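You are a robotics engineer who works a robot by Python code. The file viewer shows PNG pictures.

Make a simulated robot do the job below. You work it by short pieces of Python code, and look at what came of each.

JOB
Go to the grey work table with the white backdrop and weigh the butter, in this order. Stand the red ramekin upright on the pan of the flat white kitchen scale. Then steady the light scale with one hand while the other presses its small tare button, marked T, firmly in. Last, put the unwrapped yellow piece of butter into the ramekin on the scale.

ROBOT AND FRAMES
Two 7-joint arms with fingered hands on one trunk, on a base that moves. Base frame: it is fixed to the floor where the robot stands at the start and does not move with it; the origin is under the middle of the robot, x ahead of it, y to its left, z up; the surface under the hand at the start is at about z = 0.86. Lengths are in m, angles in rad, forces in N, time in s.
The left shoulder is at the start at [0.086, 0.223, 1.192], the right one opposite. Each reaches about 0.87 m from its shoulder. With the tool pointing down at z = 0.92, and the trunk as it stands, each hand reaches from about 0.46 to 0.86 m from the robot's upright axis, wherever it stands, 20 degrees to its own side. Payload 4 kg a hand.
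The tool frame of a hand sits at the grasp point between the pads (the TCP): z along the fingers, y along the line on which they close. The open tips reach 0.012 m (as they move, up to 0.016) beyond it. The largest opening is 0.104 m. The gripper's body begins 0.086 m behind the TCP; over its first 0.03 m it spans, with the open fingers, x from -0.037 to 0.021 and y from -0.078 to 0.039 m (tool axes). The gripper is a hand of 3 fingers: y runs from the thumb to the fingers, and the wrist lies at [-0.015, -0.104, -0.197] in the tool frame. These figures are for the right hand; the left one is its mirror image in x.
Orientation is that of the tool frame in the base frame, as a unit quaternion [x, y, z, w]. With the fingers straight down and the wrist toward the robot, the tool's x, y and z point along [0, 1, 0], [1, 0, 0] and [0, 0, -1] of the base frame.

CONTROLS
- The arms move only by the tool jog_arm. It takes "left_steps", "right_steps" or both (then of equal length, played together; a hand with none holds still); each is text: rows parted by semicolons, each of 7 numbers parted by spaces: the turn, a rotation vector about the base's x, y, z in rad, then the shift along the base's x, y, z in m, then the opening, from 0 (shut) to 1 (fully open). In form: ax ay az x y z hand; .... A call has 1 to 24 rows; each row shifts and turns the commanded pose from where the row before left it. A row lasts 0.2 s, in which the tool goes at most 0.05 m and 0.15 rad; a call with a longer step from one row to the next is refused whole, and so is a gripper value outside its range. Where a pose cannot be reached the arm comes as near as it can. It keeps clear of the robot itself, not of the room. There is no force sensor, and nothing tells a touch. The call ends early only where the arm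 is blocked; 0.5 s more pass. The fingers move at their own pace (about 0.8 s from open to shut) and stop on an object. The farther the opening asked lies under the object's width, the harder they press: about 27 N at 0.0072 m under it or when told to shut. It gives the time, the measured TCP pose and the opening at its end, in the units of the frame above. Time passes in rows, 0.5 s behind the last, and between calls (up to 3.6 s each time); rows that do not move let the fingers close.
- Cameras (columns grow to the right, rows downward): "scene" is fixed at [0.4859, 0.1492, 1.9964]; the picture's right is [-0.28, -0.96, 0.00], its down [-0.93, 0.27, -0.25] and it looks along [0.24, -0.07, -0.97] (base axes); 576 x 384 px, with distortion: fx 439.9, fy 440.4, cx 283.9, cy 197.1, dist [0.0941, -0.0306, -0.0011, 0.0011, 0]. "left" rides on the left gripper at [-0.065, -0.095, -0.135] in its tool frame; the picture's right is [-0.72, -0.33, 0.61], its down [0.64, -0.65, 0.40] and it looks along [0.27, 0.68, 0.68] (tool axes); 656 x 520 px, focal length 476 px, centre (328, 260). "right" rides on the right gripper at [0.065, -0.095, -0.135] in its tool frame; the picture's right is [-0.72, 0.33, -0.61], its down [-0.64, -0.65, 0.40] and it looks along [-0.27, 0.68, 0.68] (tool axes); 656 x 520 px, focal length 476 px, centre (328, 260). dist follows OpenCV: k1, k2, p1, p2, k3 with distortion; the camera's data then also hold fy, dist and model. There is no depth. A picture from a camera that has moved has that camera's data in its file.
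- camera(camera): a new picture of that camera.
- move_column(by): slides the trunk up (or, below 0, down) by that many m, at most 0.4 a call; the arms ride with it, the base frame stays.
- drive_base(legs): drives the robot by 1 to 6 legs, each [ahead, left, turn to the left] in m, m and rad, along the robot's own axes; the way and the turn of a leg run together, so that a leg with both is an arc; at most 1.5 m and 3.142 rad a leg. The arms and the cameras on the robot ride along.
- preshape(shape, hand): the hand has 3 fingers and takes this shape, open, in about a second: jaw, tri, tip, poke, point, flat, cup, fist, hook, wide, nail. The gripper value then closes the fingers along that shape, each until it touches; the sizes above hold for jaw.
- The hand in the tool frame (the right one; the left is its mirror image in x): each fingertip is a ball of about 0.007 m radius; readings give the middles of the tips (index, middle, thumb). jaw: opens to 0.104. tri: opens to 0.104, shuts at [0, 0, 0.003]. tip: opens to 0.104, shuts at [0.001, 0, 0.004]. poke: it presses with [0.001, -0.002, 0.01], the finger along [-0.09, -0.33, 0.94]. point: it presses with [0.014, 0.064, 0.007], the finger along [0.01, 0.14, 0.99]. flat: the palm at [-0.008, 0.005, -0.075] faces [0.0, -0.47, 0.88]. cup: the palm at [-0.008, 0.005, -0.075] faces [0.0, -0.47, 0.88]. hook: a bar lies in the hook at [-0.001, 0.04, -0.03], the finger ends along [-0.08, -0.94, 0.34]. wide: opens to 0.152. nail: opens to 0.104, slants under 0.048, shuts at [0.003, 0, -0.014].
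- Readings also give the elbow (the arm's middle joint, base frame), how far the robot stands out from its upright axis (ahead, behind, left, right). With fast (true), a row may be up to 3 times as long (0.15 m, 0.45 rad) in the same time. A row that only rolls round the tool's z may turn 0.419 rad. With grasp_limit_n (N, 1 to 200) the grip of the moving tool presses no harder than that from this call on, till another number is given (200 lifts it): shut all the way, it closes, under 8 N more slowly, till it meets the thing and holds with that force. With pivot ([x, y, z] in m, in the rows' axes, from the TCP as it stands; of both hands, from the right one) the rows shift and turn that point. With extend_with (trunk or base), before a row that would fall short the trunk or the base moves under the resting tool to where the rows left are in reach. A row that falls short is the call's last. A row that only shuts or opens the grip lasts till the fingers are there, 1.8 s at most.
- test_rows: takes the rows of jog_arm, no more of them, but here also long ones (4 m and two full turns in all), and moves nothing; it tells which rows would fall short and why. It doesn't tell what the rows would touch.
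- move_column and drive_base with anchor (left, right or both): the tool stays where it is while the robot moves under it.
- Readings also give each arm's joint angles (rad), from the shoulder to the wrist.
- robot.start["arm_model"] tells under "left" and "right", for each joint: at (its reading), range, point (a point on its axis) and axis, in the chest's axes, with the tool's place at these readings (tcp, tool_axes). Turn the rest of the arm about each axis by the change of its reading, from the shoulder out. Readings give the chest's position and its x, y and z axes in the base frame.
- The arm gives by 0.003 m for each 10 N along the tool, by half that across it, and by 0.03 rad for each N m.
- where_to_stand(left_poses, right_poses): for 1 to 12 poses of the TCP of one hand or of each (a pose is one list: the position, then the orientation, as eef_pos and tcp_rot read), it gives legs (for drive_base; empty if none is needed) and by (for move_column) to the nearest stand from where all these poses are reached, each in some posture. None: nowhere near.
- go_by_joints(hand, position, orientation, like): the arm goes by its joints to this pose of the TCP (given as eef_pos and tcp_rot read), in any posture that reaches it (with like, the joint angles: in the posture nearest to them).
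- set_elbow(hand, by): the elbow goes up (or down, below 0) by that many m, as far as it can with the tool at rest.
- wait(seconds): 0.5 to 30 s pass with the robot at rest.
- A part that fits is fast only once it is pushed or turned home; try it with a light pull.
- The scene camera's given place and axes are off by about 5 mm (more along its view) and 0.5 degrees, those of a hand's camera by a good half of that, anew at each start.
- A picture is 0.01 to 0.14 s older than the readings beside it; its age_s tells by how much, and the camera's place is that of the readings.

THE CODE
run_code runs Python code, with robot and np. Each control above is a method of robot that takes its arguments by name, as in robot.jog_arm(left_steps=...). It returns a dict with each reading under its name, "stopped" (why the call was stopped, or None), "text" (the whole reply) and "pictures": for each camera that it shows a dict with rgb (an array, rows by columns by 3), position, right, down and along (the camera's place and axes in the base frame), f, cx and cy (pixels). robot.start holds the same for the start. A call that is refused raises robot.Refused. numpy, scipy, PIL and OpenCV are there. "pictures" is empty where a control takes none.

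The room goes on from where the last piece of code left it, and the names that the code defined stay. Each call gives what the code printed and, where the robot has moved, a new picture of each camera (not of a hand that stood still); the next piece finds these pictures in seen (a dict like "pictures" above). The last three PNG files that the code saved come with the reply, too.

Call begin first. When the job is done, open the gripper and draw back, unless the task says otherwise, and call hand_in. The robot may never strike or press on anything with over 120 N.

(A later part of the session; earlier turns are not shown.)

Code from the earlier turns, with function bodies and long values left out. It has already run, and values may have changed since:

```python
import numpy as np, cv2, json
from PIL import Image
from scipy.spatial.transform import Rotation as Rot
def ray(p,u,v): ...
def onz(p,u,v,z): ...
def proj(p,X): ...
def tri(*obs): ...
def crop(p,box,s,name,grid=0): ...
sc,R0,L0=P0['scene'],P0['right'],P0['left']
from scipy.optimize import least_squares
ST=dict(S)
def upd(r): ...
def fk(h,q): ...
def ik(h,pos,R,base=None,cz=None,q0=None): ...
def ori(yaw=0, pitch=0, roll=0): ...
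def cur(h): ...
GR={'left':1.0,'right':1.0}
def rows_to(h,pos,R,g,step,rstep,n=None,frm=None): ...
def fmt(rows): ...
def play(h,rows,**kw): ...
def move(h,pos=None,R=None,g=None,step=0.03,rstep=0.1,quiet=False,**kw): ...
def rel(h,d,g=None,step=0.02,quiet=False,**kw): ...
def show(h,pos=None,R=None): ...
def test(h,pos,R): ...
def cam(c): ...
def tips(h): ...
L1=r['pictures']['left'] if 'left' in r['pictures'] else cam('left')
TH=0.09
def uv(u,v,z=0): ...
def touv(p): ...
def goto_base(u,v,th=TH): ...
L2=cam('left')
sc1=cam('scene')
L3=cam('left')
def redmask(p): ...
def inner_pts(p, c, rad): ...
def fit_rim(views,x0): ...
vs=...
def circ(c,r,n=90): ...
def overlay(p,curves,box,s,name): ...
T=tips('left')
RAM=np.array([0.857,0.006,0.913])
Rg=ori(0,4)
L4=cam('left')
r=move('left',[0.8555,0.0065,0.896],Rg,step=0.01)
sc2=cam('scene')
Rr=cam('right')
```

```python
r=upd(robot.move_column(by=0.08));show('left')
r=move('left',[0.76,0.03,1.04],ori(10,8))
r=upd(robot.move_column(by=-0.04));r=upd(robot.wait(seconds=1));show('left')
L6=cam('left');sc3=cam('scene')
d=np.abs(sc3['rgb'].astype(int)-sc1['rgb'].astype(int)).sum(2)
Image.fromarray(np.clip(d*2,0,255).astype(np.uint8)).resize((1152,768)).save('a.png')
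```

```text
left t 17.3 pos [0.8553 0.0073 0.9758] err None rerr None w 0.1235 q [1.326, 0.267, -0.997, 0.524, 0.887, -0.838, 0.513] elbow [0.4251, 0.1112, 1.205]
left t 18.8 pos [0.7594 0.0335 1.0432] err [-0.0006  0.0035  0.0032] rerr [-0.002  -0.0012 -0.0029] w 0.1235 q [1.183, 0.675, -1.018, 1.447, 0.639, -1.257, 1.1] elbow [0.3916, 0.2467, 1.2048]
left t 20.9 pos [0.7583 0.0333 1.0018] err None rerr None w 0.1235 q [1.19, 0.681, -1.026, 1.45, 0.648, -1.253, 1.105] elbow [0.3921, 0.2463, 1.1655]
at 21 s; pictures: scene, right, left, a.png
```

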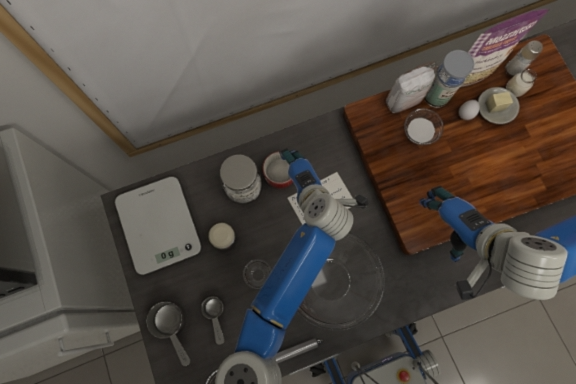

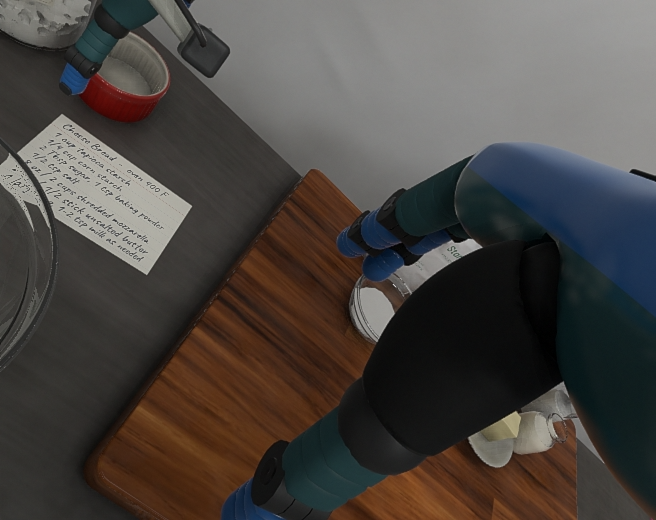

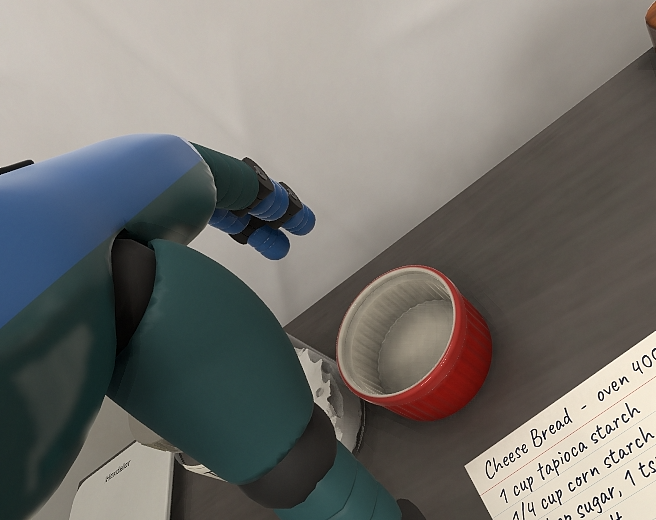

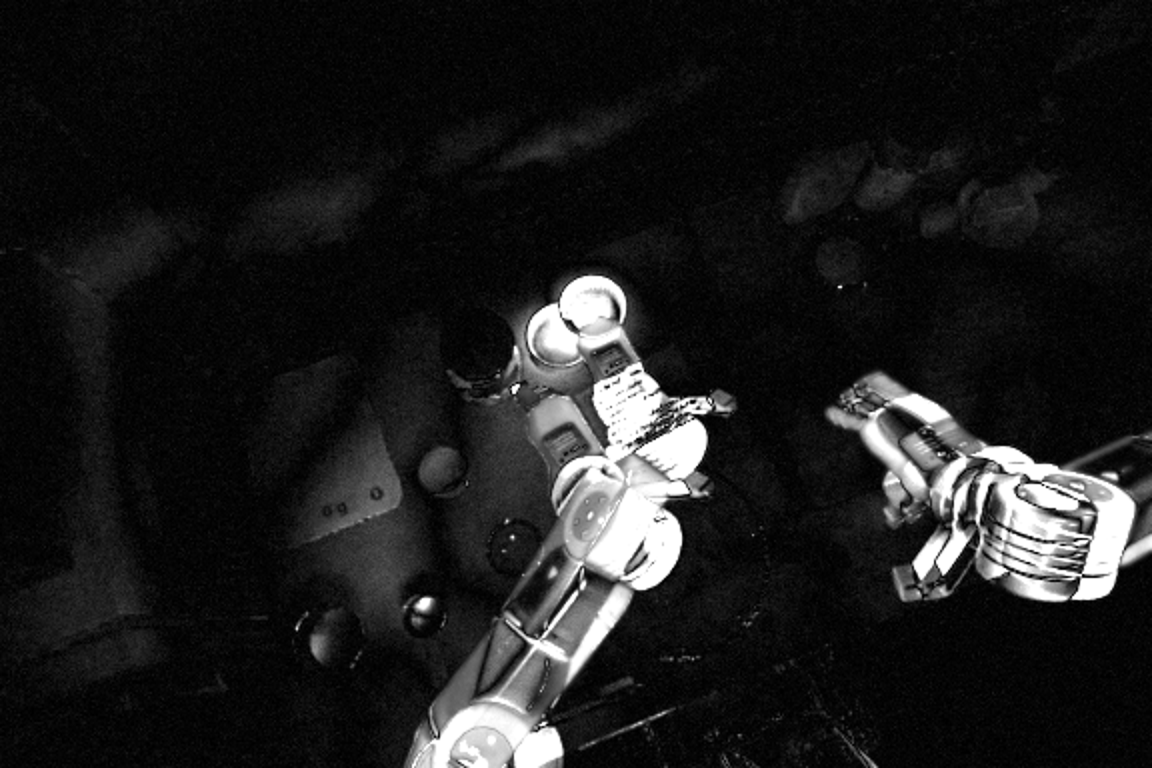

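```python
p6=inner_pts(L6,(398,333),90)
x,e=fit_rim([(L6,p6)],[0.825,0.06,0.914,0.0422]);print(x,e)
def fit_xy(p,pts,z,x0):
    X=np.array([onz(p,u,v,z) for u,v in pts])
    s=least_squares(lambda x:np.linalg.norm(X[:,:2]-x[:2],axis=1)-x[2],[x0[0],x0[1],0.042],loss='soft_l1',f_scale=0.001);return s.x
print(fit_xy(L6,p6,0.914,(0.825,0.06)))
print('jar',onz(L2,356,238,0.985),onz(sc,238.5,172,0.985))
for (u,v) in ((0.028,-0.135),(0.045,-0.135),(0.045,-0.08)):
  b=uv(u,v);base=(b[0],b[1],TH)
  for cz in (1.18,1.12,1.08):
    for pitch in (4,8):
      for pos,yaw in (([0.826,0.056,0.895],3),([0.826,0.056,1.05],3),([0.785,0.40,0.92],20)):
        q,e,pts=ik('left',pos,ori(yaw,pitch),base,cz);print((u,v),cz,pitch,pos,q,round(e,4),pts[3])
```

```text
[ 0.658  -0.0508  1.1224  0.    ] 1.7420805925194108e-09
[0.8294 0.0556 0.042 ]
jar [0.829  0.1654 0.985 ] [0.8231 0.1647 0.985 ]
(0.028, -0.135) 1.18 4 [0.826, 0.056, 0.895] [ 1.2188  0.4567 -1.0059  0.8102  0.8286 -0.9047  0.6409] 0.0 [0.4065 0.1745 1.1114]
(0.028, -0.135) 1.18 4 [0.826, 0.056, 1.05] [ 1.4029  0.5471 -0.9062  0.9009  0.9243 -1.1616  0.5748] 0.0 [0.4151 0.1854 1.1818]
(0.028, -0.135) 1.18 4 [0.785, 0.4, 0.92] [ 1.1271  0.7934 -0.76    0.5203  1.062  -0.8288  0.1804] 0.0 [0.363  0.2781 1.1319]
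(0.028, -0.135) 1.18 8 [0.826, 0.056, 0.895] [ 1.1915  0.503  -1.0443  0.9126  0.7525 -0.8625  0.7521] 0.0 [0.4005 0.1903 1.1067]
(0.028, -0.135) 1.18 8 [0.826, 0.056, 1.05] [ 1.3708  0.5943 -0.9322  1.0105  0.8764 -1.1174  0.6572] 0.0 [0.4093 0.2018 1.1758]
(0.028, -0.135) 1.18 8 [0.785, 0.4, 0.92] [ 1.0642  0.8672 -0.8168  0.6894  1.0329 -0.7662  0.3197] 0.0 [0.3439 0.3    1.1241]
(0.028, -0.135) 1.12 4 [0.826, 0.056, 0.895] [ 1.2801  0.5103 -0.9705  0.8887  0.8634 -1.0146  0.6311] 0.0 [0.4095 0.1853 1.0771]
(0.028, -0.135) 1.12 4 [0.826, 0.056, 1.05] [ 1.4989  0.5433 -0.8659  0.8405  0.9576 -1.2381  0.5171] 0.0 [0.4181 0.1753 1.1534]
(0.028, -0.135) 1.12 4 [0.785, 0.4, 0.92] [ 1.1833  0.8603 -0.7586  0.6085  1.0595 -0.9408  0.2139] 0.0 [0.3589 0.2902 1.0968]
(0.028, -0.135) 1.12 8 [0.826, 0.056, 0.895] [ 1.2522  0.5551 -1.0026  0.9893  0.7991 -0.9707  0.7265] 0.0 [0.4035 0.2007 1.0723]
(0.028, -0.135) 1.12 8 [0.826, 0.056, 1.05] [ 1.4614  0.5946 -0.8892  0.9639  0.9197 -1.1962  0.5975] 0.0 [0.4129 0.1937 1.1458]
(0.028, -0.135) 1.12 8 [0.785, 0.4, 0.92] [ 1.1231  0.9273 -0.7962  0.762   1.0376 -0.8784  0.3287] 0.0 [0.3412 0.3097 1.0893]
(0.028, -0.135) 1.08 4 [0.826, 0.056, 0.895] [ 1.3279  0.5323 -0.9438  0.9095  0.8893 -1.0802  0.6126] 0.0 [0.4118 0.1877 1.0553]
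(0.028, -0.135) 1.08 4 [0.826, 0.056, 1.05] [ 1.5737  0.5274 -0.84    0.7646  0.975  -1.28    0.4662] 0.0 [0.4193 0.1634 1.1367]
(0.028, -0.135) 1.08 4 [0.785, 0.4, 0.92] [ 1.2388  0.8825 -0.7495  0.6164  1.0599 -1.0079  0.2055] 0.0 [0.3603 0.2912 1.0754]
(0.028, -0.135) 1.08 8 [0.826, 0.056, 0.895] [ 1.2987  0.5775 -0.9731  1.0123  0.8321 -1.0357  0.701 ] 0.0 [0.4059 0.2032 1.0501]
(0.028, -0.135) 1.08 8 [0.826, 0.056, 1.05] [ 1.5303  0.5838 -0.8623  0.9039  0.9439 -1.2416  0.5492] 0.0 [0.4147 0.1841 1.1275]
(0.028, -0.135) 1.08 8 [0.785, 0.4, 0.92] [ 1.1751  0.95   -0.7784  0.7736  1.0435 -0.9485  0.3134] 0.0 [0.3426 0.3112 1.0667]
(0.045, -0.135) 1.18 4 [0.826, 0.056, 0.895] [ 1.1867  0.5215 -1.0268  0.9595  0.8003 -0.9461  0.7256] 0.0 [0.4157 0.1978 1.1077]
(0.045, -0.135) 1.18 4 [0.826, 0.056, 1.05] [ 1.372   0.6036 -0.9159  1.0366  0.9177 -1.1989  0.6432] 0.0 [0.4254 0.2061 1.1776]
(0.045, -0.135) 1.18 4 [0.785, 0.4, 0.92] [ 1.052   0.8959 -0.8001  0.7383  1.0537 -0.8569  0.3132] 0.0 [0.3546 0.3091 1.1259]
(0.045, -0.135) 1.18 8 [0.826, 0.056, 0.895] [ 1.1625  0.5593 -1.0562  1.0446  0.7195 -0.9048  0.8249] 0.0 [0.4098 0.2106 1.1038]
(0.045, -0.135) 1.18 8 [0.826, 0.056, 1.05] [ 1.3442  0.6446 -0.9377  1.1315  0.8659 -1.1538  0.7179] 0.0 [0.4195 0.2201 1.1727]
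(0.045, -0.135) 1.18 8 [0.785, 0.4, 0.92] [ 1.0109  0.9525 -0.8477  0.8553  1.0172 -0.783   0.4277] 0.0 [0.3395 0.3239 1.1235]
(0.045, -0.135) 1.12 4 [0.826, 0.056, 0.895] [ 1.2499  0.569  -0.9853  1.0263  0.8453 -1.0524  0.7048] 0.0 [0.4191 0.2066 1.0737]
(0.045, -0.135) 1.12 4 [0.826, 0.056, 1.05] [ 1.465   0.602  -0.8742  0.9844  0.9568 -1.2782  0.5876] 0.0 [0.4291 0.1972 1.1481]
(0.045, -0.135) 1.12 4 [0.785, 0.4, 0.92] [ 1.1156  0.9504 -0.7792  0.7973  1.0617 -0.9669  0.3171] 0.0 [0.3532 0.317  1.0913]
(0.045, -0.135) 1.12 8 [0.826, 0.056, 0.895] [ 1.2252  0.6072 -1.0115  1.1127  0.7766 -1.0089  0.7914] 0.0 [0.4131 0.2194 1.0696]
(0.045, -0.135) 1.12 8 [0.826, 0.056, 1.05] [ 1.4333  0.6462 -0.8934  1.0894  0.915  -1.2339  0.659 ] 0.0 [0.4236 0.2127 1.142 ]
(0.045, -0.135) 1.12 8 [0.785, 0.4, 0.92] [ 1.0711  1.0053 -0.8123  0.913   1.0336 -0.8955  0.4151] 0.0 [0.338  0.3313 1.0879]
(0.045, -0.135) 1.08 4 [0.826, 0.056, 0.895] [ 1.2979  0.5892 -0.9561  1.0442  0.8766 -1.1171  0.6827] 0.0 [0.4217 0.2084 1.0517]
(0.045, -0.135) 1.08 4 [0.826, 0.056, 1.05] [ 1.5355  0.5902 -0.8485  0.921   0.9777 -1.3241  0.5416] 0.0 [0.431  0.1871 1.1302]
(0.045, -0.135) 1.08 4 [0.785, 0.4, 0.92] [ 1.1704  0.9706 -0.7631  0.8028  1.0673 -1.0362  0.3018] 0.0 [0.3552 0.3177 1.0689]
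(0.045, -0.135) 1.08 8 [0.826, 0.056, 0.895] [ 1.2723  0.6283 -0.9804  1.1333  0.8152 -1.0726  0.7633] 0.0 [0.4157 0.2216 1.0474]
(0.045, -0.135) 1.08 8 [0.826, 0.056, 1.05] [ 1.5     0.6376 -0.8662  1.0363  0.9426 -1.2814  0.6131] 0.0 [0.426  0.2041 1.123 ]
(0.045, -0.135) 1.08 8 [0.785, 0.4, 0.92] [ 1.1218  1.026  -0.7882  0.9222  1.0452 -0.9675  0.3928] 0.0 [0.3397 0.3323 1.0643]
(0.045, -0.08) 1.18 4 [0.826, 0.056, 0.895] [ 1.2359  0.3987 -1.0442  0.8721  0.7581 -0.9625  0.7802] 0.0 [0.4225 0.2115 1.1098]
(0.045, -0.08) 1.18 4 [0.826, 0.056, 1.05] [ 1.4249  0.4856 -0.9384  0.9576  0.8783 -1.2087  0.6981] 0.0 [0.4325 0.221  1.1818]
(0.045, -0.08) 1.18 4 [0.785, 0.4, 0.92] [ 1.0524  0.9057 -0.8788  0.9156  0.969  -0.9023  0.5371] 0.0 [0.3481 0.3654 1.1253]
(0.045, -0.08) 1.18 8 [0.826, 0.056, 0.895] [ 1.2101  0.4379 -1.0751  0.965   0.675  -0.9312  0.8816] 0.0 [0.4179 0.2254 1.1047]
(0.045, -0.08) 1.18 8 [0.826, 0.056, 1.05] [ 1.3965  0.5272 -0.9628  1.0593  0.8232 -1.1724  0.7763] 0.0 [0.4284 0.2359 1.1761]
(0.045, -0.08) 1.18 8 [0.785, 0.4, 0.92] [ 1.024   0.9518 -0.9182  1.0092  0.9097 -0.8377  0.6464] 0.0 [0.3364 0.3772 1.1245]
(0.045, -0.08) 1.12 4 [0.826, 0.056, 0.895] [ 1.3004  0.449  -1.0056  0.9456  0.8035 -1.0685  0.7608] 0.0 [0.4267 0.2212 1.0762]
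(0.045, -0.08) 1.12 4 [0.826, 0.056, 1.05] [ 1.5194  0.484  -0.8961  0.9016  0.9197 -1.2813  0.6396] 0.0 [0.4347 0.2116 1.1535]
(0.045, -0.08) 1.12 4 [0.785, 0.4, 0.92] [ 1.1166  0.9522 -0.843   0.9633  0.9941 -1.0117  0.5158] 0.0 [0.3482 0.3716 1.09  ]
(0.045, -0.08) 1.12 8 [0.826, 0.056, 0.895] [ 1.2746  0.4878 -1.0333  1.0384  0.7321 -1.0344  0.8496] 0.0 [0.4222 0.2349 1.0712]
(0.045, -0.08) 1.12 8 [0.826, 0.056, 1.05] [ 1.487   0.5297 -0.919   1.0151  0.8745 -1.2456  0.7158] 0.0 [0.4312 0.2282 1.1468]
(0.045, -0.08) 1.12 8 [0.785, 0.4, 0.92] [ 1.0845  0.9986 -0.873   1.0589  0.9472 -0.9474  0.6095] 0.0 [0.336  0.3834 1.0884]
(0.045, -0.08) 1.08 4 [0.826, 0.056, 0.895] [ 1.3494  0.4703 -0.9777  0.9654  0.8355 -1.1313  0.7387] 0.0 [0.4293 0.2233 1.0548]
(0.045, -0.08) 1.08 4 [0.826, 0.056, 1.05] [ 1.5915  0.4711 -0.8688  0.832   0.9425 -1.3214  0.5899] 0.0 [0.435  0.2007 1.1364]
(0.045, -0.08) 1.08 4 [0.785, 0.4, 0.92] [ 1.1689  0.97   -0.8195  0.9678  1.0098 -1.081   0.491 ] 0.0 [0.3504 0.3719 1.0668]
(0.045, -0.08) 1.08 8 [0.826, 0.056, 0.895] [ 1.3229  0.5098 -1.0039  1.0606  0.7712 -1.0958  0.8219] 0.0 [0.425  0.2373 1.0497]
(0.045, -0.08) 1.08 8 [0.826, 0.056, 1.05] [ 1.5546  0.5211 -0.8912  0.9585  0.904  -1.2875  0.6677] 0.0 [0.4322 0.2192 1.1286]
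(0.045, -0.08) 1.08 8 [0.785, 0.4, 0.92] [ 1.1334  1.0172 -0.8438  1.0671  0.9707 -1.0177  0.5772] 0.0 [0.3379 0.3842 1.0642]
at 21 s; pictures: none, as the robot has not moved
```

```python
r=rel('left',[-0.01,0,0.07],step=0.025)
r=upd(robot.move_column(by=-0.04))
r=goto_base(0.045,-0.11)
r=upd(robot.wait(seconds=1.5));show('left')
Rg=ori(3,7)
r=move('left',[0.828,0.056,1.02],Rg,step=0.02)
r=move('left',[0.828,0.056,0.96],Rg,step=0.015)
r=upd(robot.wait(seconds=0.5));show('left');print(ST['chest position'])
L7=cam('left')
```

```text
left t 22.8 pos [0.7485 0.033  1.0727] err None rerr None w 0.1235 q [1.269, 0.723, -0.955, 1.506, 0.733, -1.372, 1.058] elbow [0.3935, 0.2507, 1.1968]
base [0.0555, -0.1007, 0.088] uv [ 0.0462 -0.1053  0.    ] stands out [0.8, 0.347, 0.43, 0.447]
left t 27.0 pos [0.7647 0.0628 1.0322] err None rerr None w 0.1235 q [1.267, 0.728, -0.962, 1.51, 0.733, -1.365, 1.061] elbow [0.4057, 0.28, 1.1589]
left t 28.2 pos [0.8267 0.0561 1.0196] err [-0.0013  0.0001 -0.0004] rerr [-0.0005  0.0033  0.0014] w 0.1235 q [1.326, 0.581, -0.96, 1.136, 0.812, -1.162, 0.785] elbow [0.4278, 0.2336, 1.162]
left t 29.6 pos [0.8284 0.0571 0.9607] err [0.0004 0.0011 0.0007] rerr [-0.0001 -0.0052 -0.0028] w 0.1235 q [1.241, 0.552, -0.981, 1.117, 0.74, -1.07, 0.81] elbow [0.4229, 0.2331, 1.128]
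left t 30.1 pos [0.8286 0.0572 0.9607] err None rerr None w 0.1235 q [1.241, 0.552, -0.981, 1.117, 0.742, -1.068, 0.81] elbow [0.4229, 0.2331, 1.128]
[0.0613, -0.1023, 1.1817]
at 30 s; pictures: scene, right, left
```

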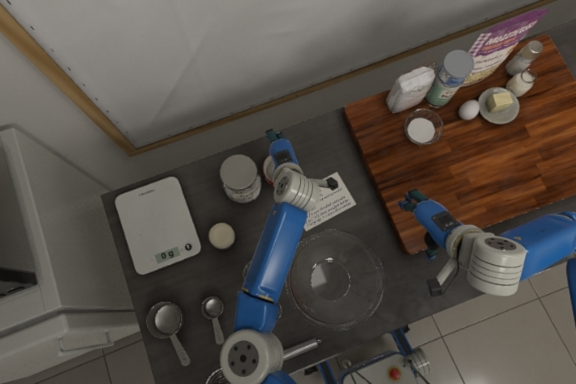

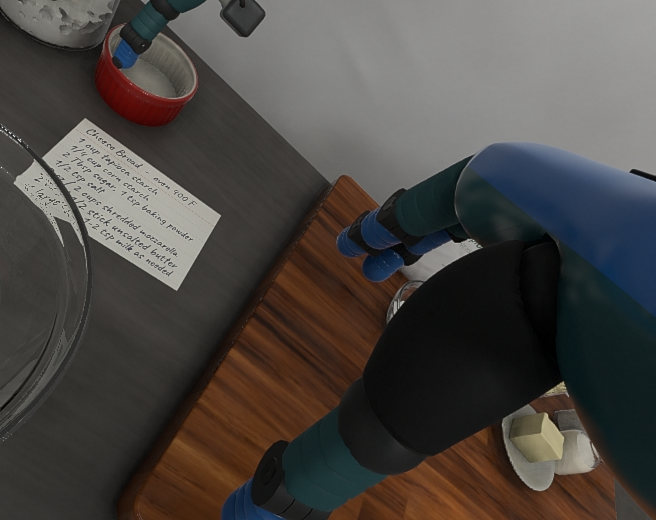

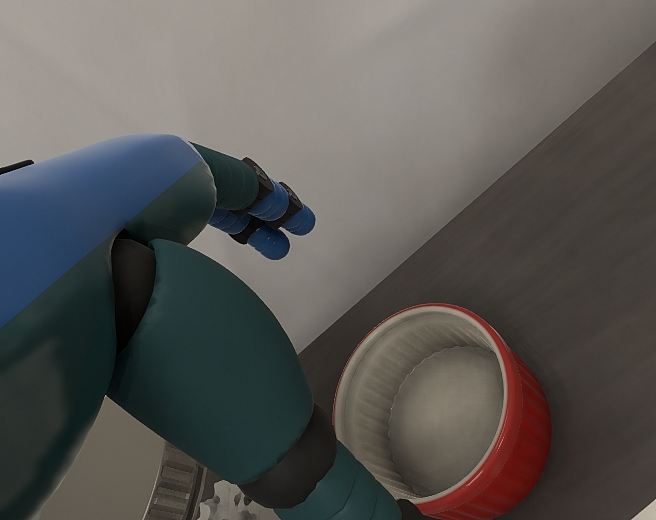

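```python
p7=inner_pts(L7,(425,400),130);p7=p7[(p7[:,1]<420)|(p7[:,0]>450)]
print(fit_xy(L7,p7,0.914,(0.825,0.06)), fit_rim([(L6,p6),(L7,p7)],[0.83,0.056,0.914,0.042]))
r=upd(robot.move_column(by=-0.035));show('left');print(tips('left'))
Ra=cam('right');La=cam('left')
crop(Ra,(40,0,300,200),4,'a.png')
```

```text
[0.8291 0.0576 0.0417] (array([0.8331, 0.0586, 0.9091, 0.0428]), np.float64(0.0006765765686958029))
left t 31.3 pos [0.8279 0.0573 0.9283] err None rerr None w 0.1235 q [1.25, 0.559, -1.004, 1.117, 0.752, -1.059, 0.822] elbow [0.4229, 0.2338, 1.0988]
[[0.8961 0.0546 0.9398]
 [0.8957 0.0715 0.9394]
 [0.7581 0.054  0.9231]]
at 31 s; pictures: scene, right, left, a.png
```

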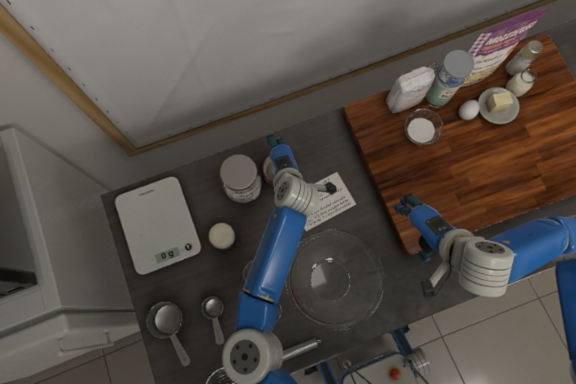

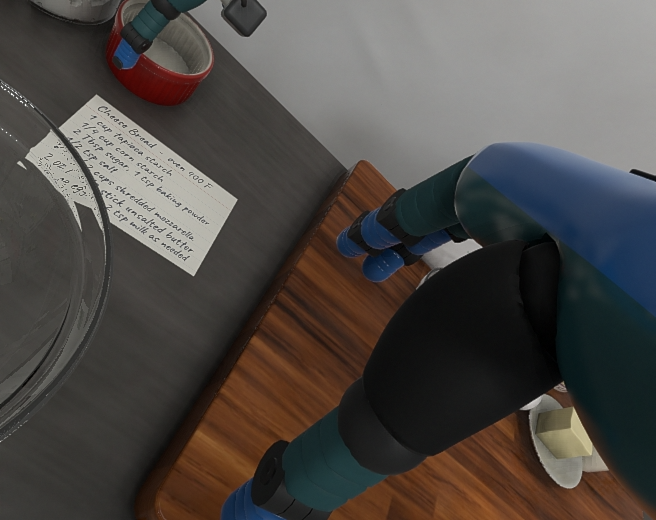

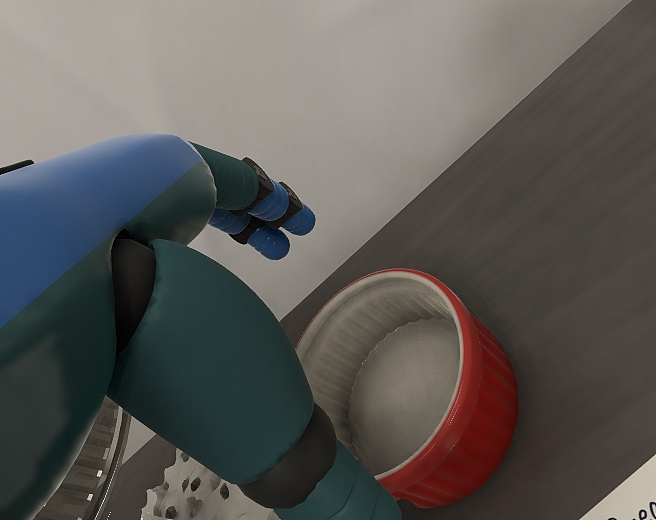

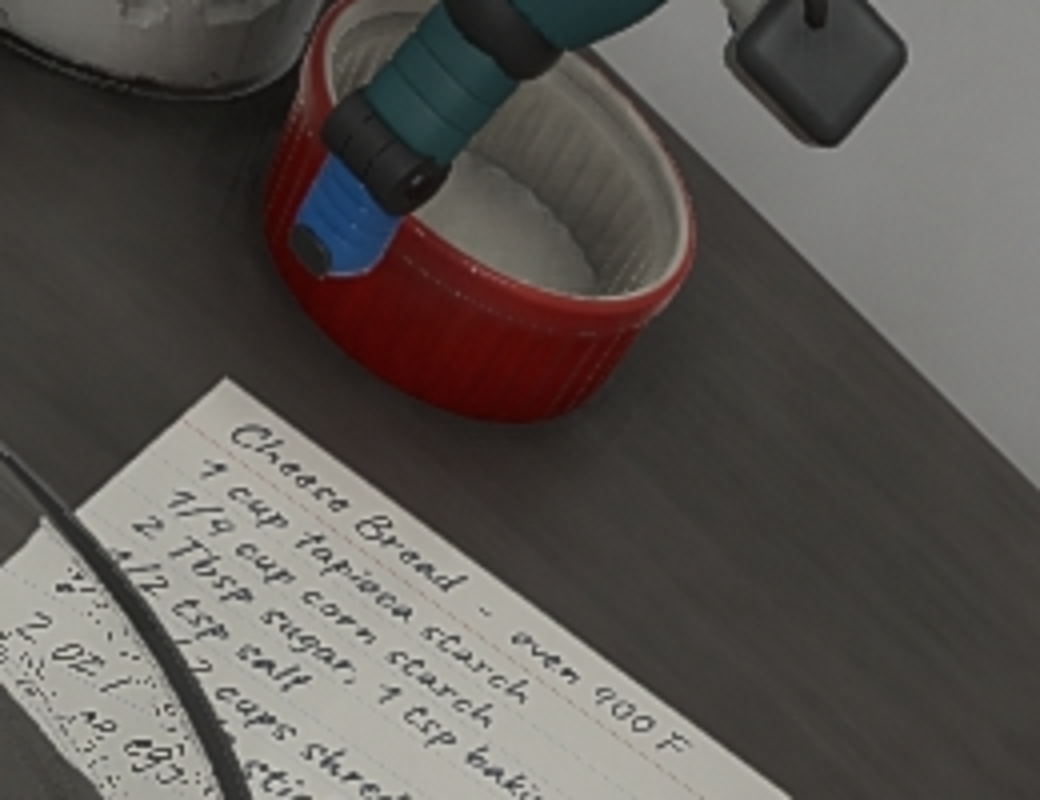

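```python
def ramcheck(p,c=(0.829,0.057),z=0.914):
    c0=proj(p,[c[0],c[1],z])[0]
    pts=inner_pts(p,c0,140)
    X=np.array([onz(p,u,v,z) for u,v in pts]);k=np.abs(np.linalg.norm(X[:,:2]-np.array(c),axis=1)-0.042)<0.012
    return fit_xy(p,pts[k],z,c),k.sum()
print(ramcheck(La),ramcheck(Ra))
r=upd(robot.move_column(by=-0.017));show('left')
print(ramcheck(cam('left')),ramcheck(cam('right')))
r=upd(robot.move_column(by=-0.016));show('left');print(tips('left'))
Ra=cam('right');La=cam('left');print(ramcheck(La),ramcheck(Ra))
```

```text
(array([0.8295, 0.0573, 0.0413]), np.int64(43)) (array([0.8317, 0.0609, 0.0422]), np.int64(37))
left t 32.2 pos [0.8275 0.0567 0.909 ] err None rerr None w 0.1235 q [1.244, 0.555, -0.997, 1.115, 0.749, -1.061, 0.817] elbow [0.4217, 0.2323, 1.0776]
(array([0.8274, 0.0567, 0.0409]), np.int64(38)) (array([0.8334, 0.0612, 0.0423]), np.int64(31))
left t 33.2 pos [0.8282 0.057  0.8932] err None rerr None w 0.1235 q [1.251, 0.56, -1.007, 1.117, 0.757, -1.058, 0.822] elbow [0.4219, 0.2316, 1.0655]
[[0.8964 0.0543 0.9048]
 [0.896  0.0712 0.9044]
 [0.7584 0.0537 0.8879]]
(array([0.829 , 0.0577, 0.041 ]), np.int64(38)) (array([0.833 , 0.0622, 0.0439]), np.int64(27))
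at 33 s; pictures: scene, right, left
```

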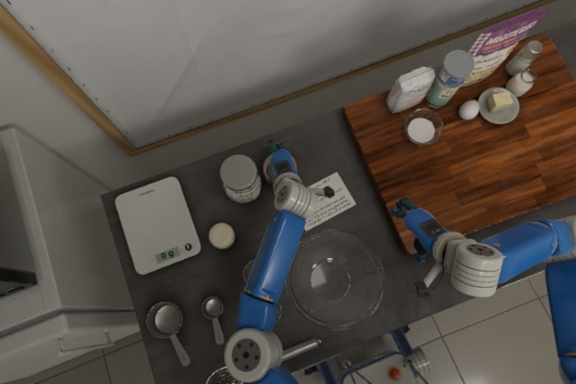

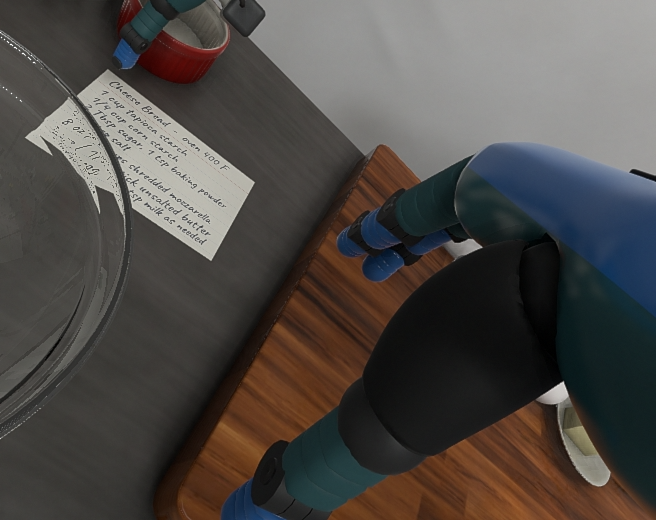

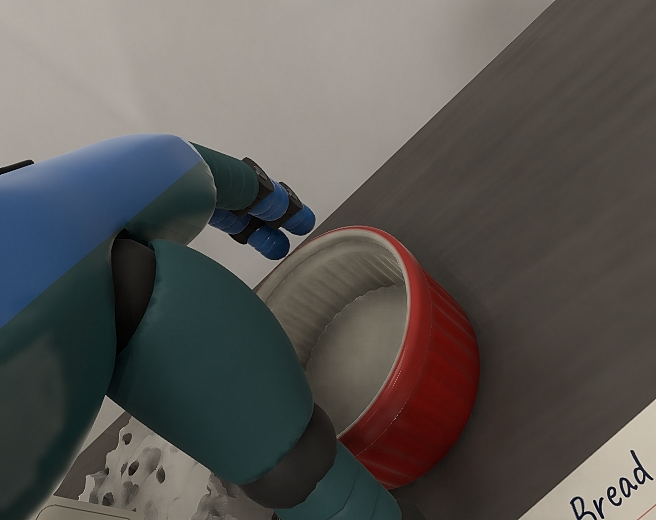

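```python
def grip(h,g,n=1,**kw):
    GR[h]=g
    r=play(h,[np.r_[np.zeros(6),g]]*n,**kw);show(h);print('tips',ST[h+'_fingertips']);return r
r=grip('left',0.68,grasp_limit_n=12)
r=grip('left',0.0,n=3,grasp_limit_n=12)
print(tips('left'))
La=cam('left');print(ramcheck(La))
```

```text
left t 34.7 pos [0.8278 0.0566 0.8929] err None rerr None w 0.099 q [1.251, 0.56, -1.007, 1.117, 0.757, -1.058, 0.822] elbow [0.4219, 0.2316, 1.0655]
tips [[-0.0058, 0.0576, 0.0027], [0.0106, 0.0587, 0.0045], [-0.0002, -0.0591, 0.0025]]
left t 36.2 pos [0.8293 0.0544 0.8926] err None rerr None w 0.0818 q [1.251, 0.56, -1.007, 1.117, 0.756, -1.056, 0.824] elbow [0.4219, 0.2316, 1.0655]
tips [[-0.0064, 0.0541, 0.004], [0.0125, 0.0516, 0.004], [0.0002, -0.0445, 0.0027]]
[[0.8837 0.0507 0.8956]
 [0.8803 0.0694 0.8952]
 [0.7856 0.0524 0.8842]]
(array([0.8254, 0.0572, 0.0405]), np.int64(29))
at 36 s; pictures: scene, left
```

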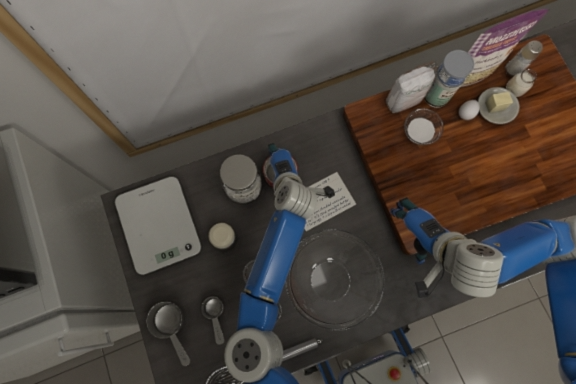

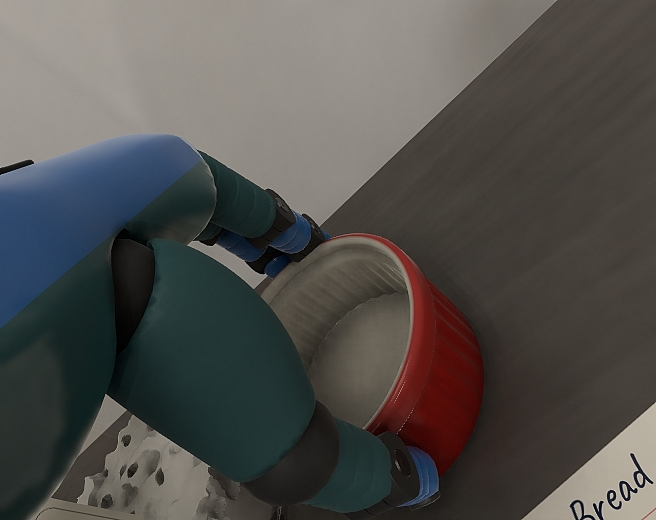

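```python
r=upd(robot.move_column(by=0.02));show('left');Lb=cam('left')
r=upd(robot.move_column(by=0.05));show('left');Lc=cam('left');Rc_=cam('right')
Image.fromarray(np.hstack([La['rgb'][200:520,230:520],Lb['rgb'][200:520,230:520],Lc['rgb'][200:520,230:520]])).resize((1740,640)).save('a.png')
```

```text
left t 37.2 pos [0.8296 0.0573 0.9115] err None rerr None w 0.0809 q [1.251, 0.559, -1.002, 1.115, 0.757, -1.063, 0.819] elbow [0.42, 0.236, 1.0801]
left t 38.5 pos [0.8292 0.0559 0.9612] err None rerr None w 0.084 q [1.253, 0.559, -1.007, 1.115, 0.761, -1.061, 0.82] elbow [0.424, 0.2347, 1.1337]
at 39 s; pictures: scene, right, left, a.png
```

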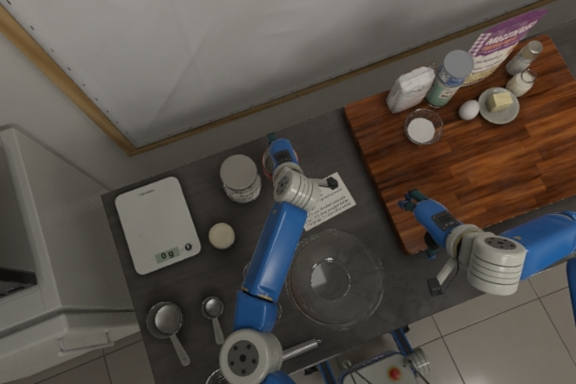

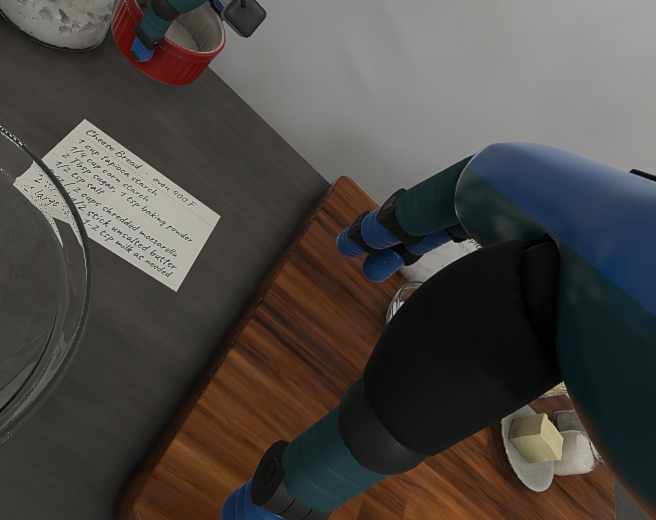

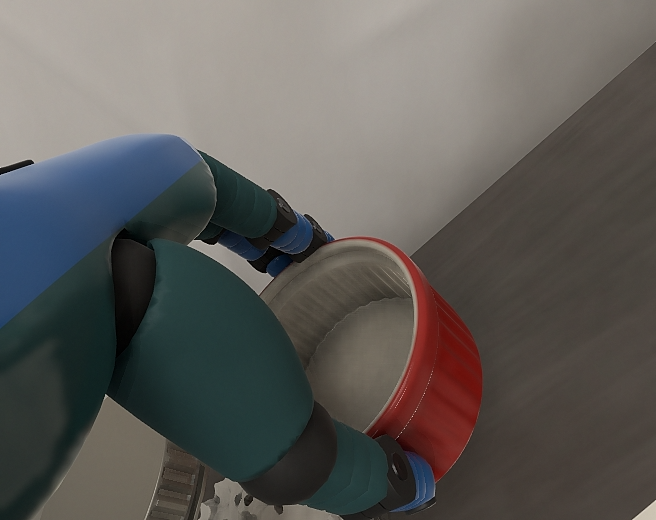

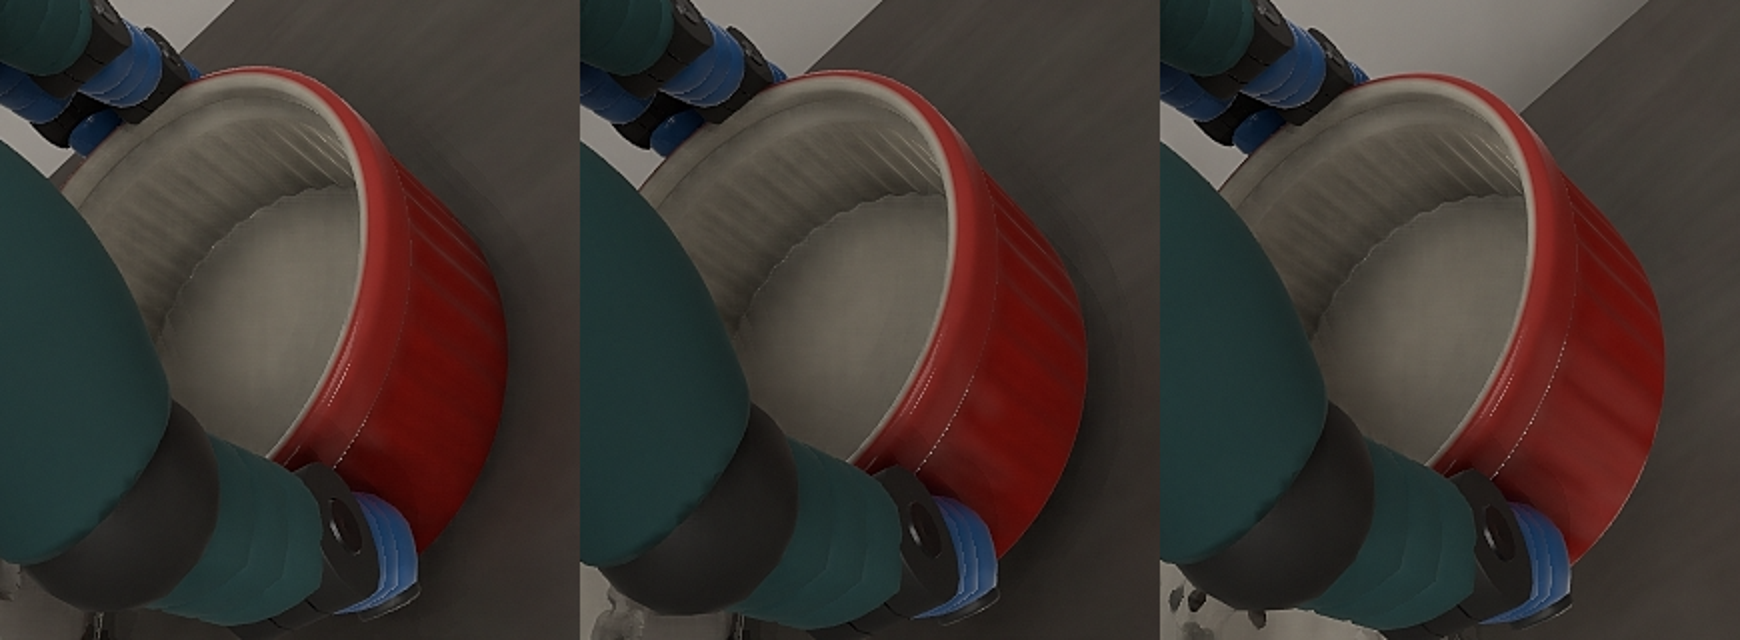

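```python
r=upd(robot.move_column(by=0.03))
r=rel('left',[0,-0.005,0.04],step=0.01)
r=rel('left',[-0.06,0,0.04],step=0.012)
r=goto_base(0.03,-0.02)
r=goto_base(0.03,0.19)
r=upd(robot.wait(seconds=1.5));show('left');show('right');print(ST['chest position'])
Ld=cam('left');Rd=cam('right')
```

```text
left t 41.1 pos [0.8288 0.0513 1.032 ] err None rerr None w 0.0817 q [1.307, 0.569, -0.977, 1.129, 0.796, -1.127, 0.799] elbow [0.4288, 0.2292, 1.1824]
left t 42.9 pos [0.7681 0.0521 1.0721] err None rerr None w 0.0805 q [1.276, 0.723, -0.942, 1.477, 0.805, -1.299, 0.927] elbow [0.4103, 0.2782, 1.1927]
base [0.0333, -0.0173, 0.096] uv [ 0.0316 -0.0202  0.    ] stands out [0.792, 0.345, 0.447, 0.429]
base [0.0108, 0.2019, 0.096] uv [0.0289 0.2001 0.    ] stands out [0.791, 0.345, 0.437, 0.439]
left t 48.6 pos [0.7222 0.3622 1.0703] err None rerr None w 0.0833 q [1.271, 0.73, -0.939, 1.478, 0.806, -1.295, 0.92] elbow [0.3572, 0.5821, 1.1945]
right t 48.6 pos [0.5197 0.1598 1.147 ] err None rerr None w 0.1034 q [1.145, 0.768, -0.565, 2.194, 0.972, -2.019, 1.218] elbow [0.4142, -0.1365, 1.1684]
[0.0169, 0.2023, 1.2141]
at 49 s; pictures: scene, right, left
```

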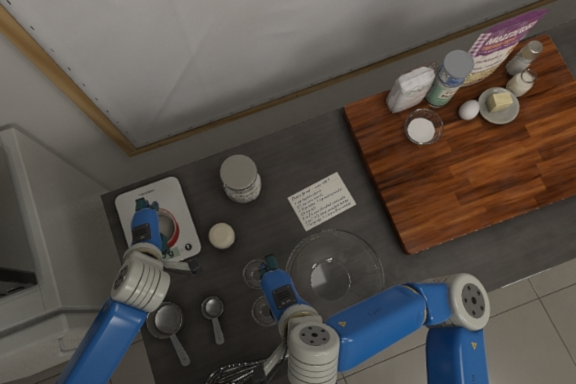

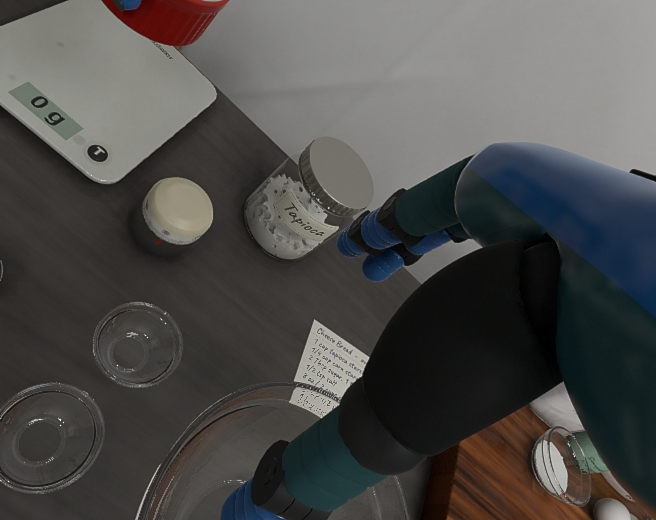

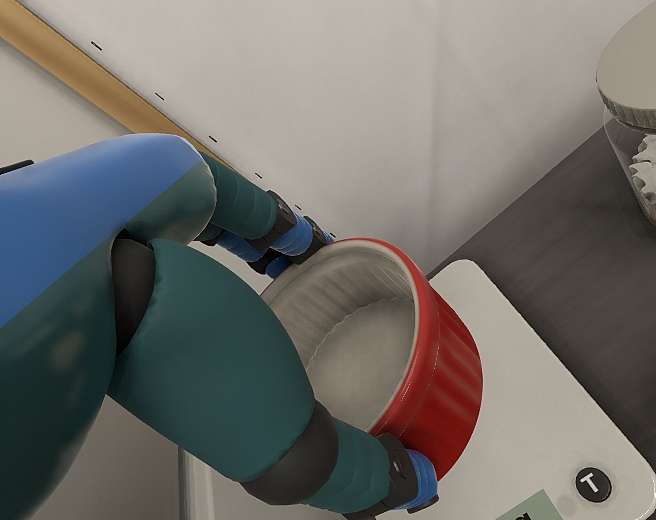

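```python
def blob(p,c,rad,thr=None):
    g=cv2.cvtColor(p['rgb'],cv2.COLOR_RGB2GRAY).astype(float)
    x0,y0=int(c[0]-rad),int(c[1]-rad);sub=g[y0:y0+2*rad+1,x0:x0+2*rad+1]
    if thr is None: thr=(np.percentile(sub,5)+np.percentile(sub,80))/2
    m=(sub<thr).astype(np.uint8)
    cs,_=cv2.findContours(m,cv2.RETR_EXTERNAL,cv2.CHAIN_APPROX_NONE);cs=max(cs,key=cv2.contourArea)
    e=cv2.fitEllipse(cv2.convexHull(cs));return e[0][0]+x0,e[0][1]+y0,e[1]
Tobs={'L0':(L0,)+blob(L0,(343,305),12)[:2],'L1':(L1,)+blob(L1,(546,222),16)[:2],'Ld':(Ld,)+blob(Ld,(594,485),24)[:2],'Rd':(Rd,)+blob(Rd,(97,153),15)[:2],'sc':(sc,)+blob(sc,(188,246),6)[:2]}
print({k:v[1:] for k,v in Tobs.items()})
for ks in (['L0','L1','Ld'],['L1','Ld'],['L0','Ld'],['L0','L1','Ld','Rd'],['Ld','Rd'],list(Tobs)): print(ks,tri(*[Tobs[k] for k in ks]))
for z in (0.88,0.885):
  print(z,[touv(onz(L1,u,v,z)) for u,v in [(410,170),(405,230),(490,259),(540,252),(583,170),(577,90),(490,71),(452,228),(516,216),(516,240),(452,250)]])
# ramekin tilt in hand
def fit_tilt(p,pts,c0,r=0.0418):
    rays=[ray(p,u,v) for u,v in pts]
    def f(x):
        n=np.array([x[3],x[4],1]);n/=np.linalg.norm(n)
        return [np.linalg.norm(o+d*((x[:3]-o)@n)/(d@n)-x[:3])-r for o,d in rays]
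    s=least_squares(f,list(c0)+[0,0],loss='soft_l1',f_scale=0.0005);return s.x,np.std(f(s.x))
pd_=inner_pts(Ld,(350,340),140);pd_=pd_[(pd_[:,0]>325)&(pd_[:,1]<425)]
print(len(pd_),fit_tilt(Ld,pd_,cur('left')[0]+[0,0,0.02]),cur('left')[0])
pa_=inner_pts(La,(350,340),140);pa_=pa_[(pa_[:,0]>325)&(pa_[:,1]<425)]
print(len(pa_),fit_tilt(La,pa_,[0.829,0.057,0.914]))
crop(Rd,(0,0,260,270),4,'a.png',20)
```

```text
{'L0': (342.98238945007324, 304.54159450531006), 'L1': (545.9276418685913, 222.1546745300293), 'Ld': (593.0718746185303, 484.57048988342285), 'Rd': (97.16379165649414, 152.88071632385254), 'sc': (187.94927310943604, 246.62258434295654)}
['L0', 'L1', 'Ld'] (array([0.7049, 0.3395, 0.8846]), array([0.0005, 0.0029, 0.0026]))
['L1', 'Ld'] (array([0.7034, 0.3386, 0.889 ]), array([0.0027, 0.0027]))
['L0', 'Ld'] (array([0.7038, 0.3405, 0.8844]), array([0.0012, 0.0012]))
['L0', 'L1', 'Ld', 'Rd'] (array([0.7044, 0.34  , 0.8861]), array([0.0015, 0.0035, 0.0021, 0.0027]))
['Ld', 'Rd'] (array([0.7009, 0.3406, 0.8926]), array([0.0002, 0.0002]))
['L0', 'L1', 'Ld', 'Rd', 'sc'] (array([0.7017, 0.3387, 0.89  ]), array([0.0019, 0.0036, 0.0021, 0.0028, 0.0016]))
0.88 [array([0.8361, 0.413 , 0.88  ]), array([0.7599, 0.4125, 0.88  ]), array([0.7108, 0.3219, 0.88  ]), array([0.7101, 0.2797, 0.88  ]), array([0.7808, 0.2426, 0.88  ]), array([0.8697, 0.2417, 0.88  ]), array([0.937 , 0.3234, 0.88  ]), array([0.7506, 0.3596, 0.88  ]), array([0.7494, 0.2987, 0.88  ]), array([0.7253, 0.299 , 0.88  ]), array([0.7265, 0.3586, 0.88  ])]
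0.885 [array([0.8319, 0.4098, 0.885 ]), array([0.7566, 0.4093, 0.885 ]), array([0.7082, 0.3199, 0.885 ]), array([0.7075, 0.2783, 0.885 ]), array([0.7773, 0.2417, 0.885 ]), array([0.865 , 0.2408, 0.885 ]), array([0.9314, 0.3214, 0.885 ]), array([0.7475, 0.3571, 0.885 ]), array([0.7463, 0.297 , 0.885 ]), array([0.7225, 0.2974, 0.885 ]), array([0.7237, 0.3561, 0.885 ])]
35 (array([ 0.7208,  0.3651,  1.0876,  0.0158, -0.0505]), np.float64(2.993196503335449e-05)) [0.7222 0.3622 1.0703]
36 (array([ 0.8293,  0.0595,  0.91  , -0.0021,  0.008 ]), np.float64(2.174673625695818e-05))
at 49 s; pictures: a.png
```

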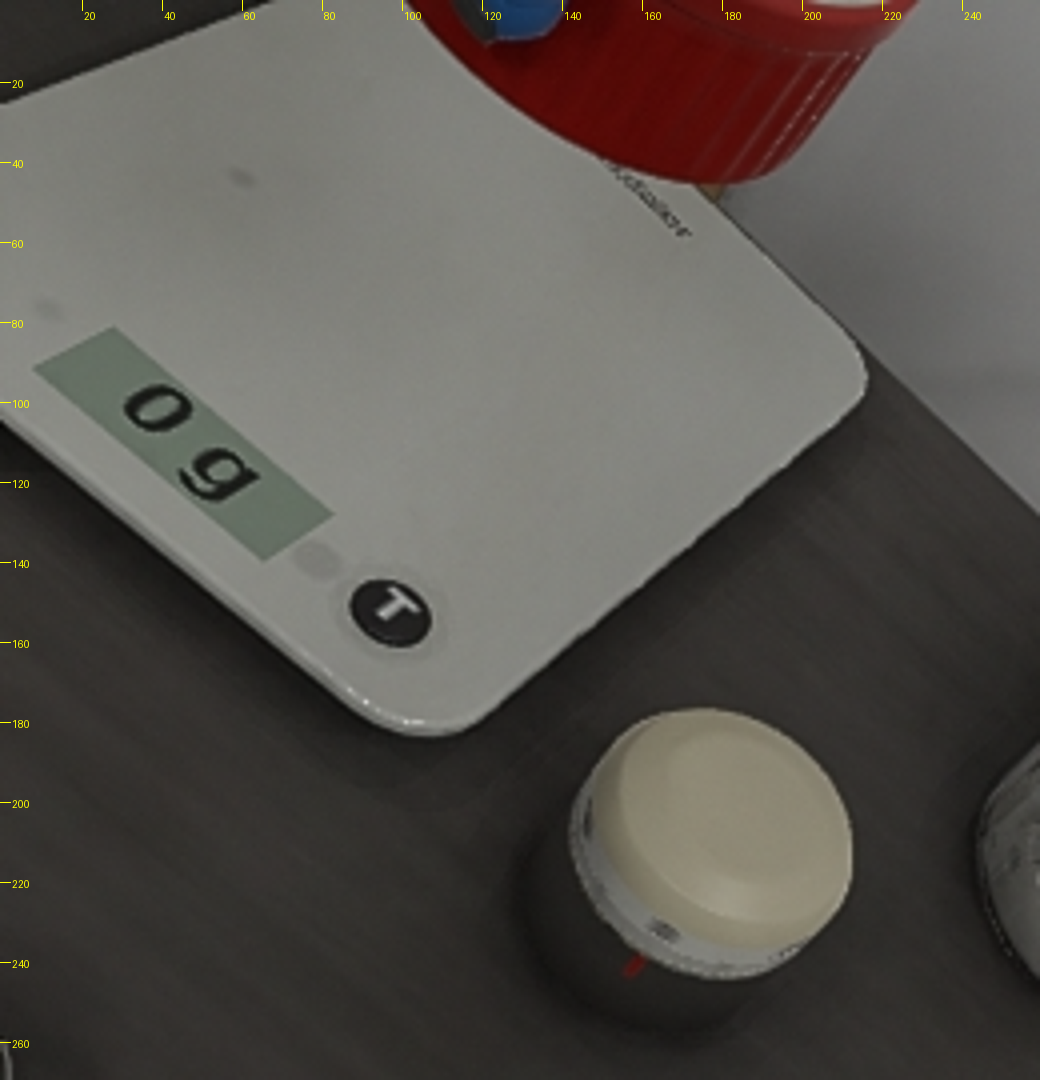

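```python
p,Rc0=cur('left')
Rp=Rot.from_rotvec([-0.05,-0.016,0]).as_matrix()@Rc0
tgt=uv(0.828,0.324)
for cz,z in ((1.214,1.0),(1.18,0.975),(1.12,0.912)):
    q,e,pts=ik('left',tgt+[0,0,z],Rp,None,cz);print(cz,z,q,e,pts[3])
r=upd(robot.move_column(by=-0.035))
r=move('left',tgt+[0,0,0.975],Rp,step=0.012,rstep=0.02)
print(ST['chest position'])
Le=cam('left');Re=cam('right')
pe_=inner_pts(Le,(350,340),140);pe_=pe_[(pe_[:,0]>325)&(pe_[:,1]<425)]
x,e=fit_tilt(Le,pe_,cur('left')[0]+[0,0,0.02]);print(x,touv(x[:3]))
```

```text
1.214 1.0 [ 1.2393  0.5746 -0.9533  1.0037  0.8364 -0.966   0.7009] 5.244798063077628e-07 [0.3695 0.544  1.1659]
1.18 0.975 [ 1.2499  0.58   -0.9475  1.0095  0.8438 -0.9809  0.6966] 5.149638612418122e-07 [0.3701 0.5447 1.136 ]
1.12 0.912 [ 1.2463  0.5783 -0.9495  1.0077  0.8413 -0.9759  0.6981] 5.179370594232327e-07 [0.3699 0.5445 1.0746]
left t 52.5 pos [0.7949 0.3979 0.9752] err [-0.0006  0.0008  0.0002] rerr [-0.0032  0.0001 -0.0033] w 0.0822 q [1.232, 0.609, -0.93, 1.073, 0.833, -1.005, 0.712] elbow [0.3677, 0.5534, 1.1327]
[0.0168, 0.1999, 1.1788]
[ 0.7939  0.4009  0.9912 -0.0039  0.0174] [0.8268 0.3279 0.9912]
at 52 s; pictures: scene, right, left
```

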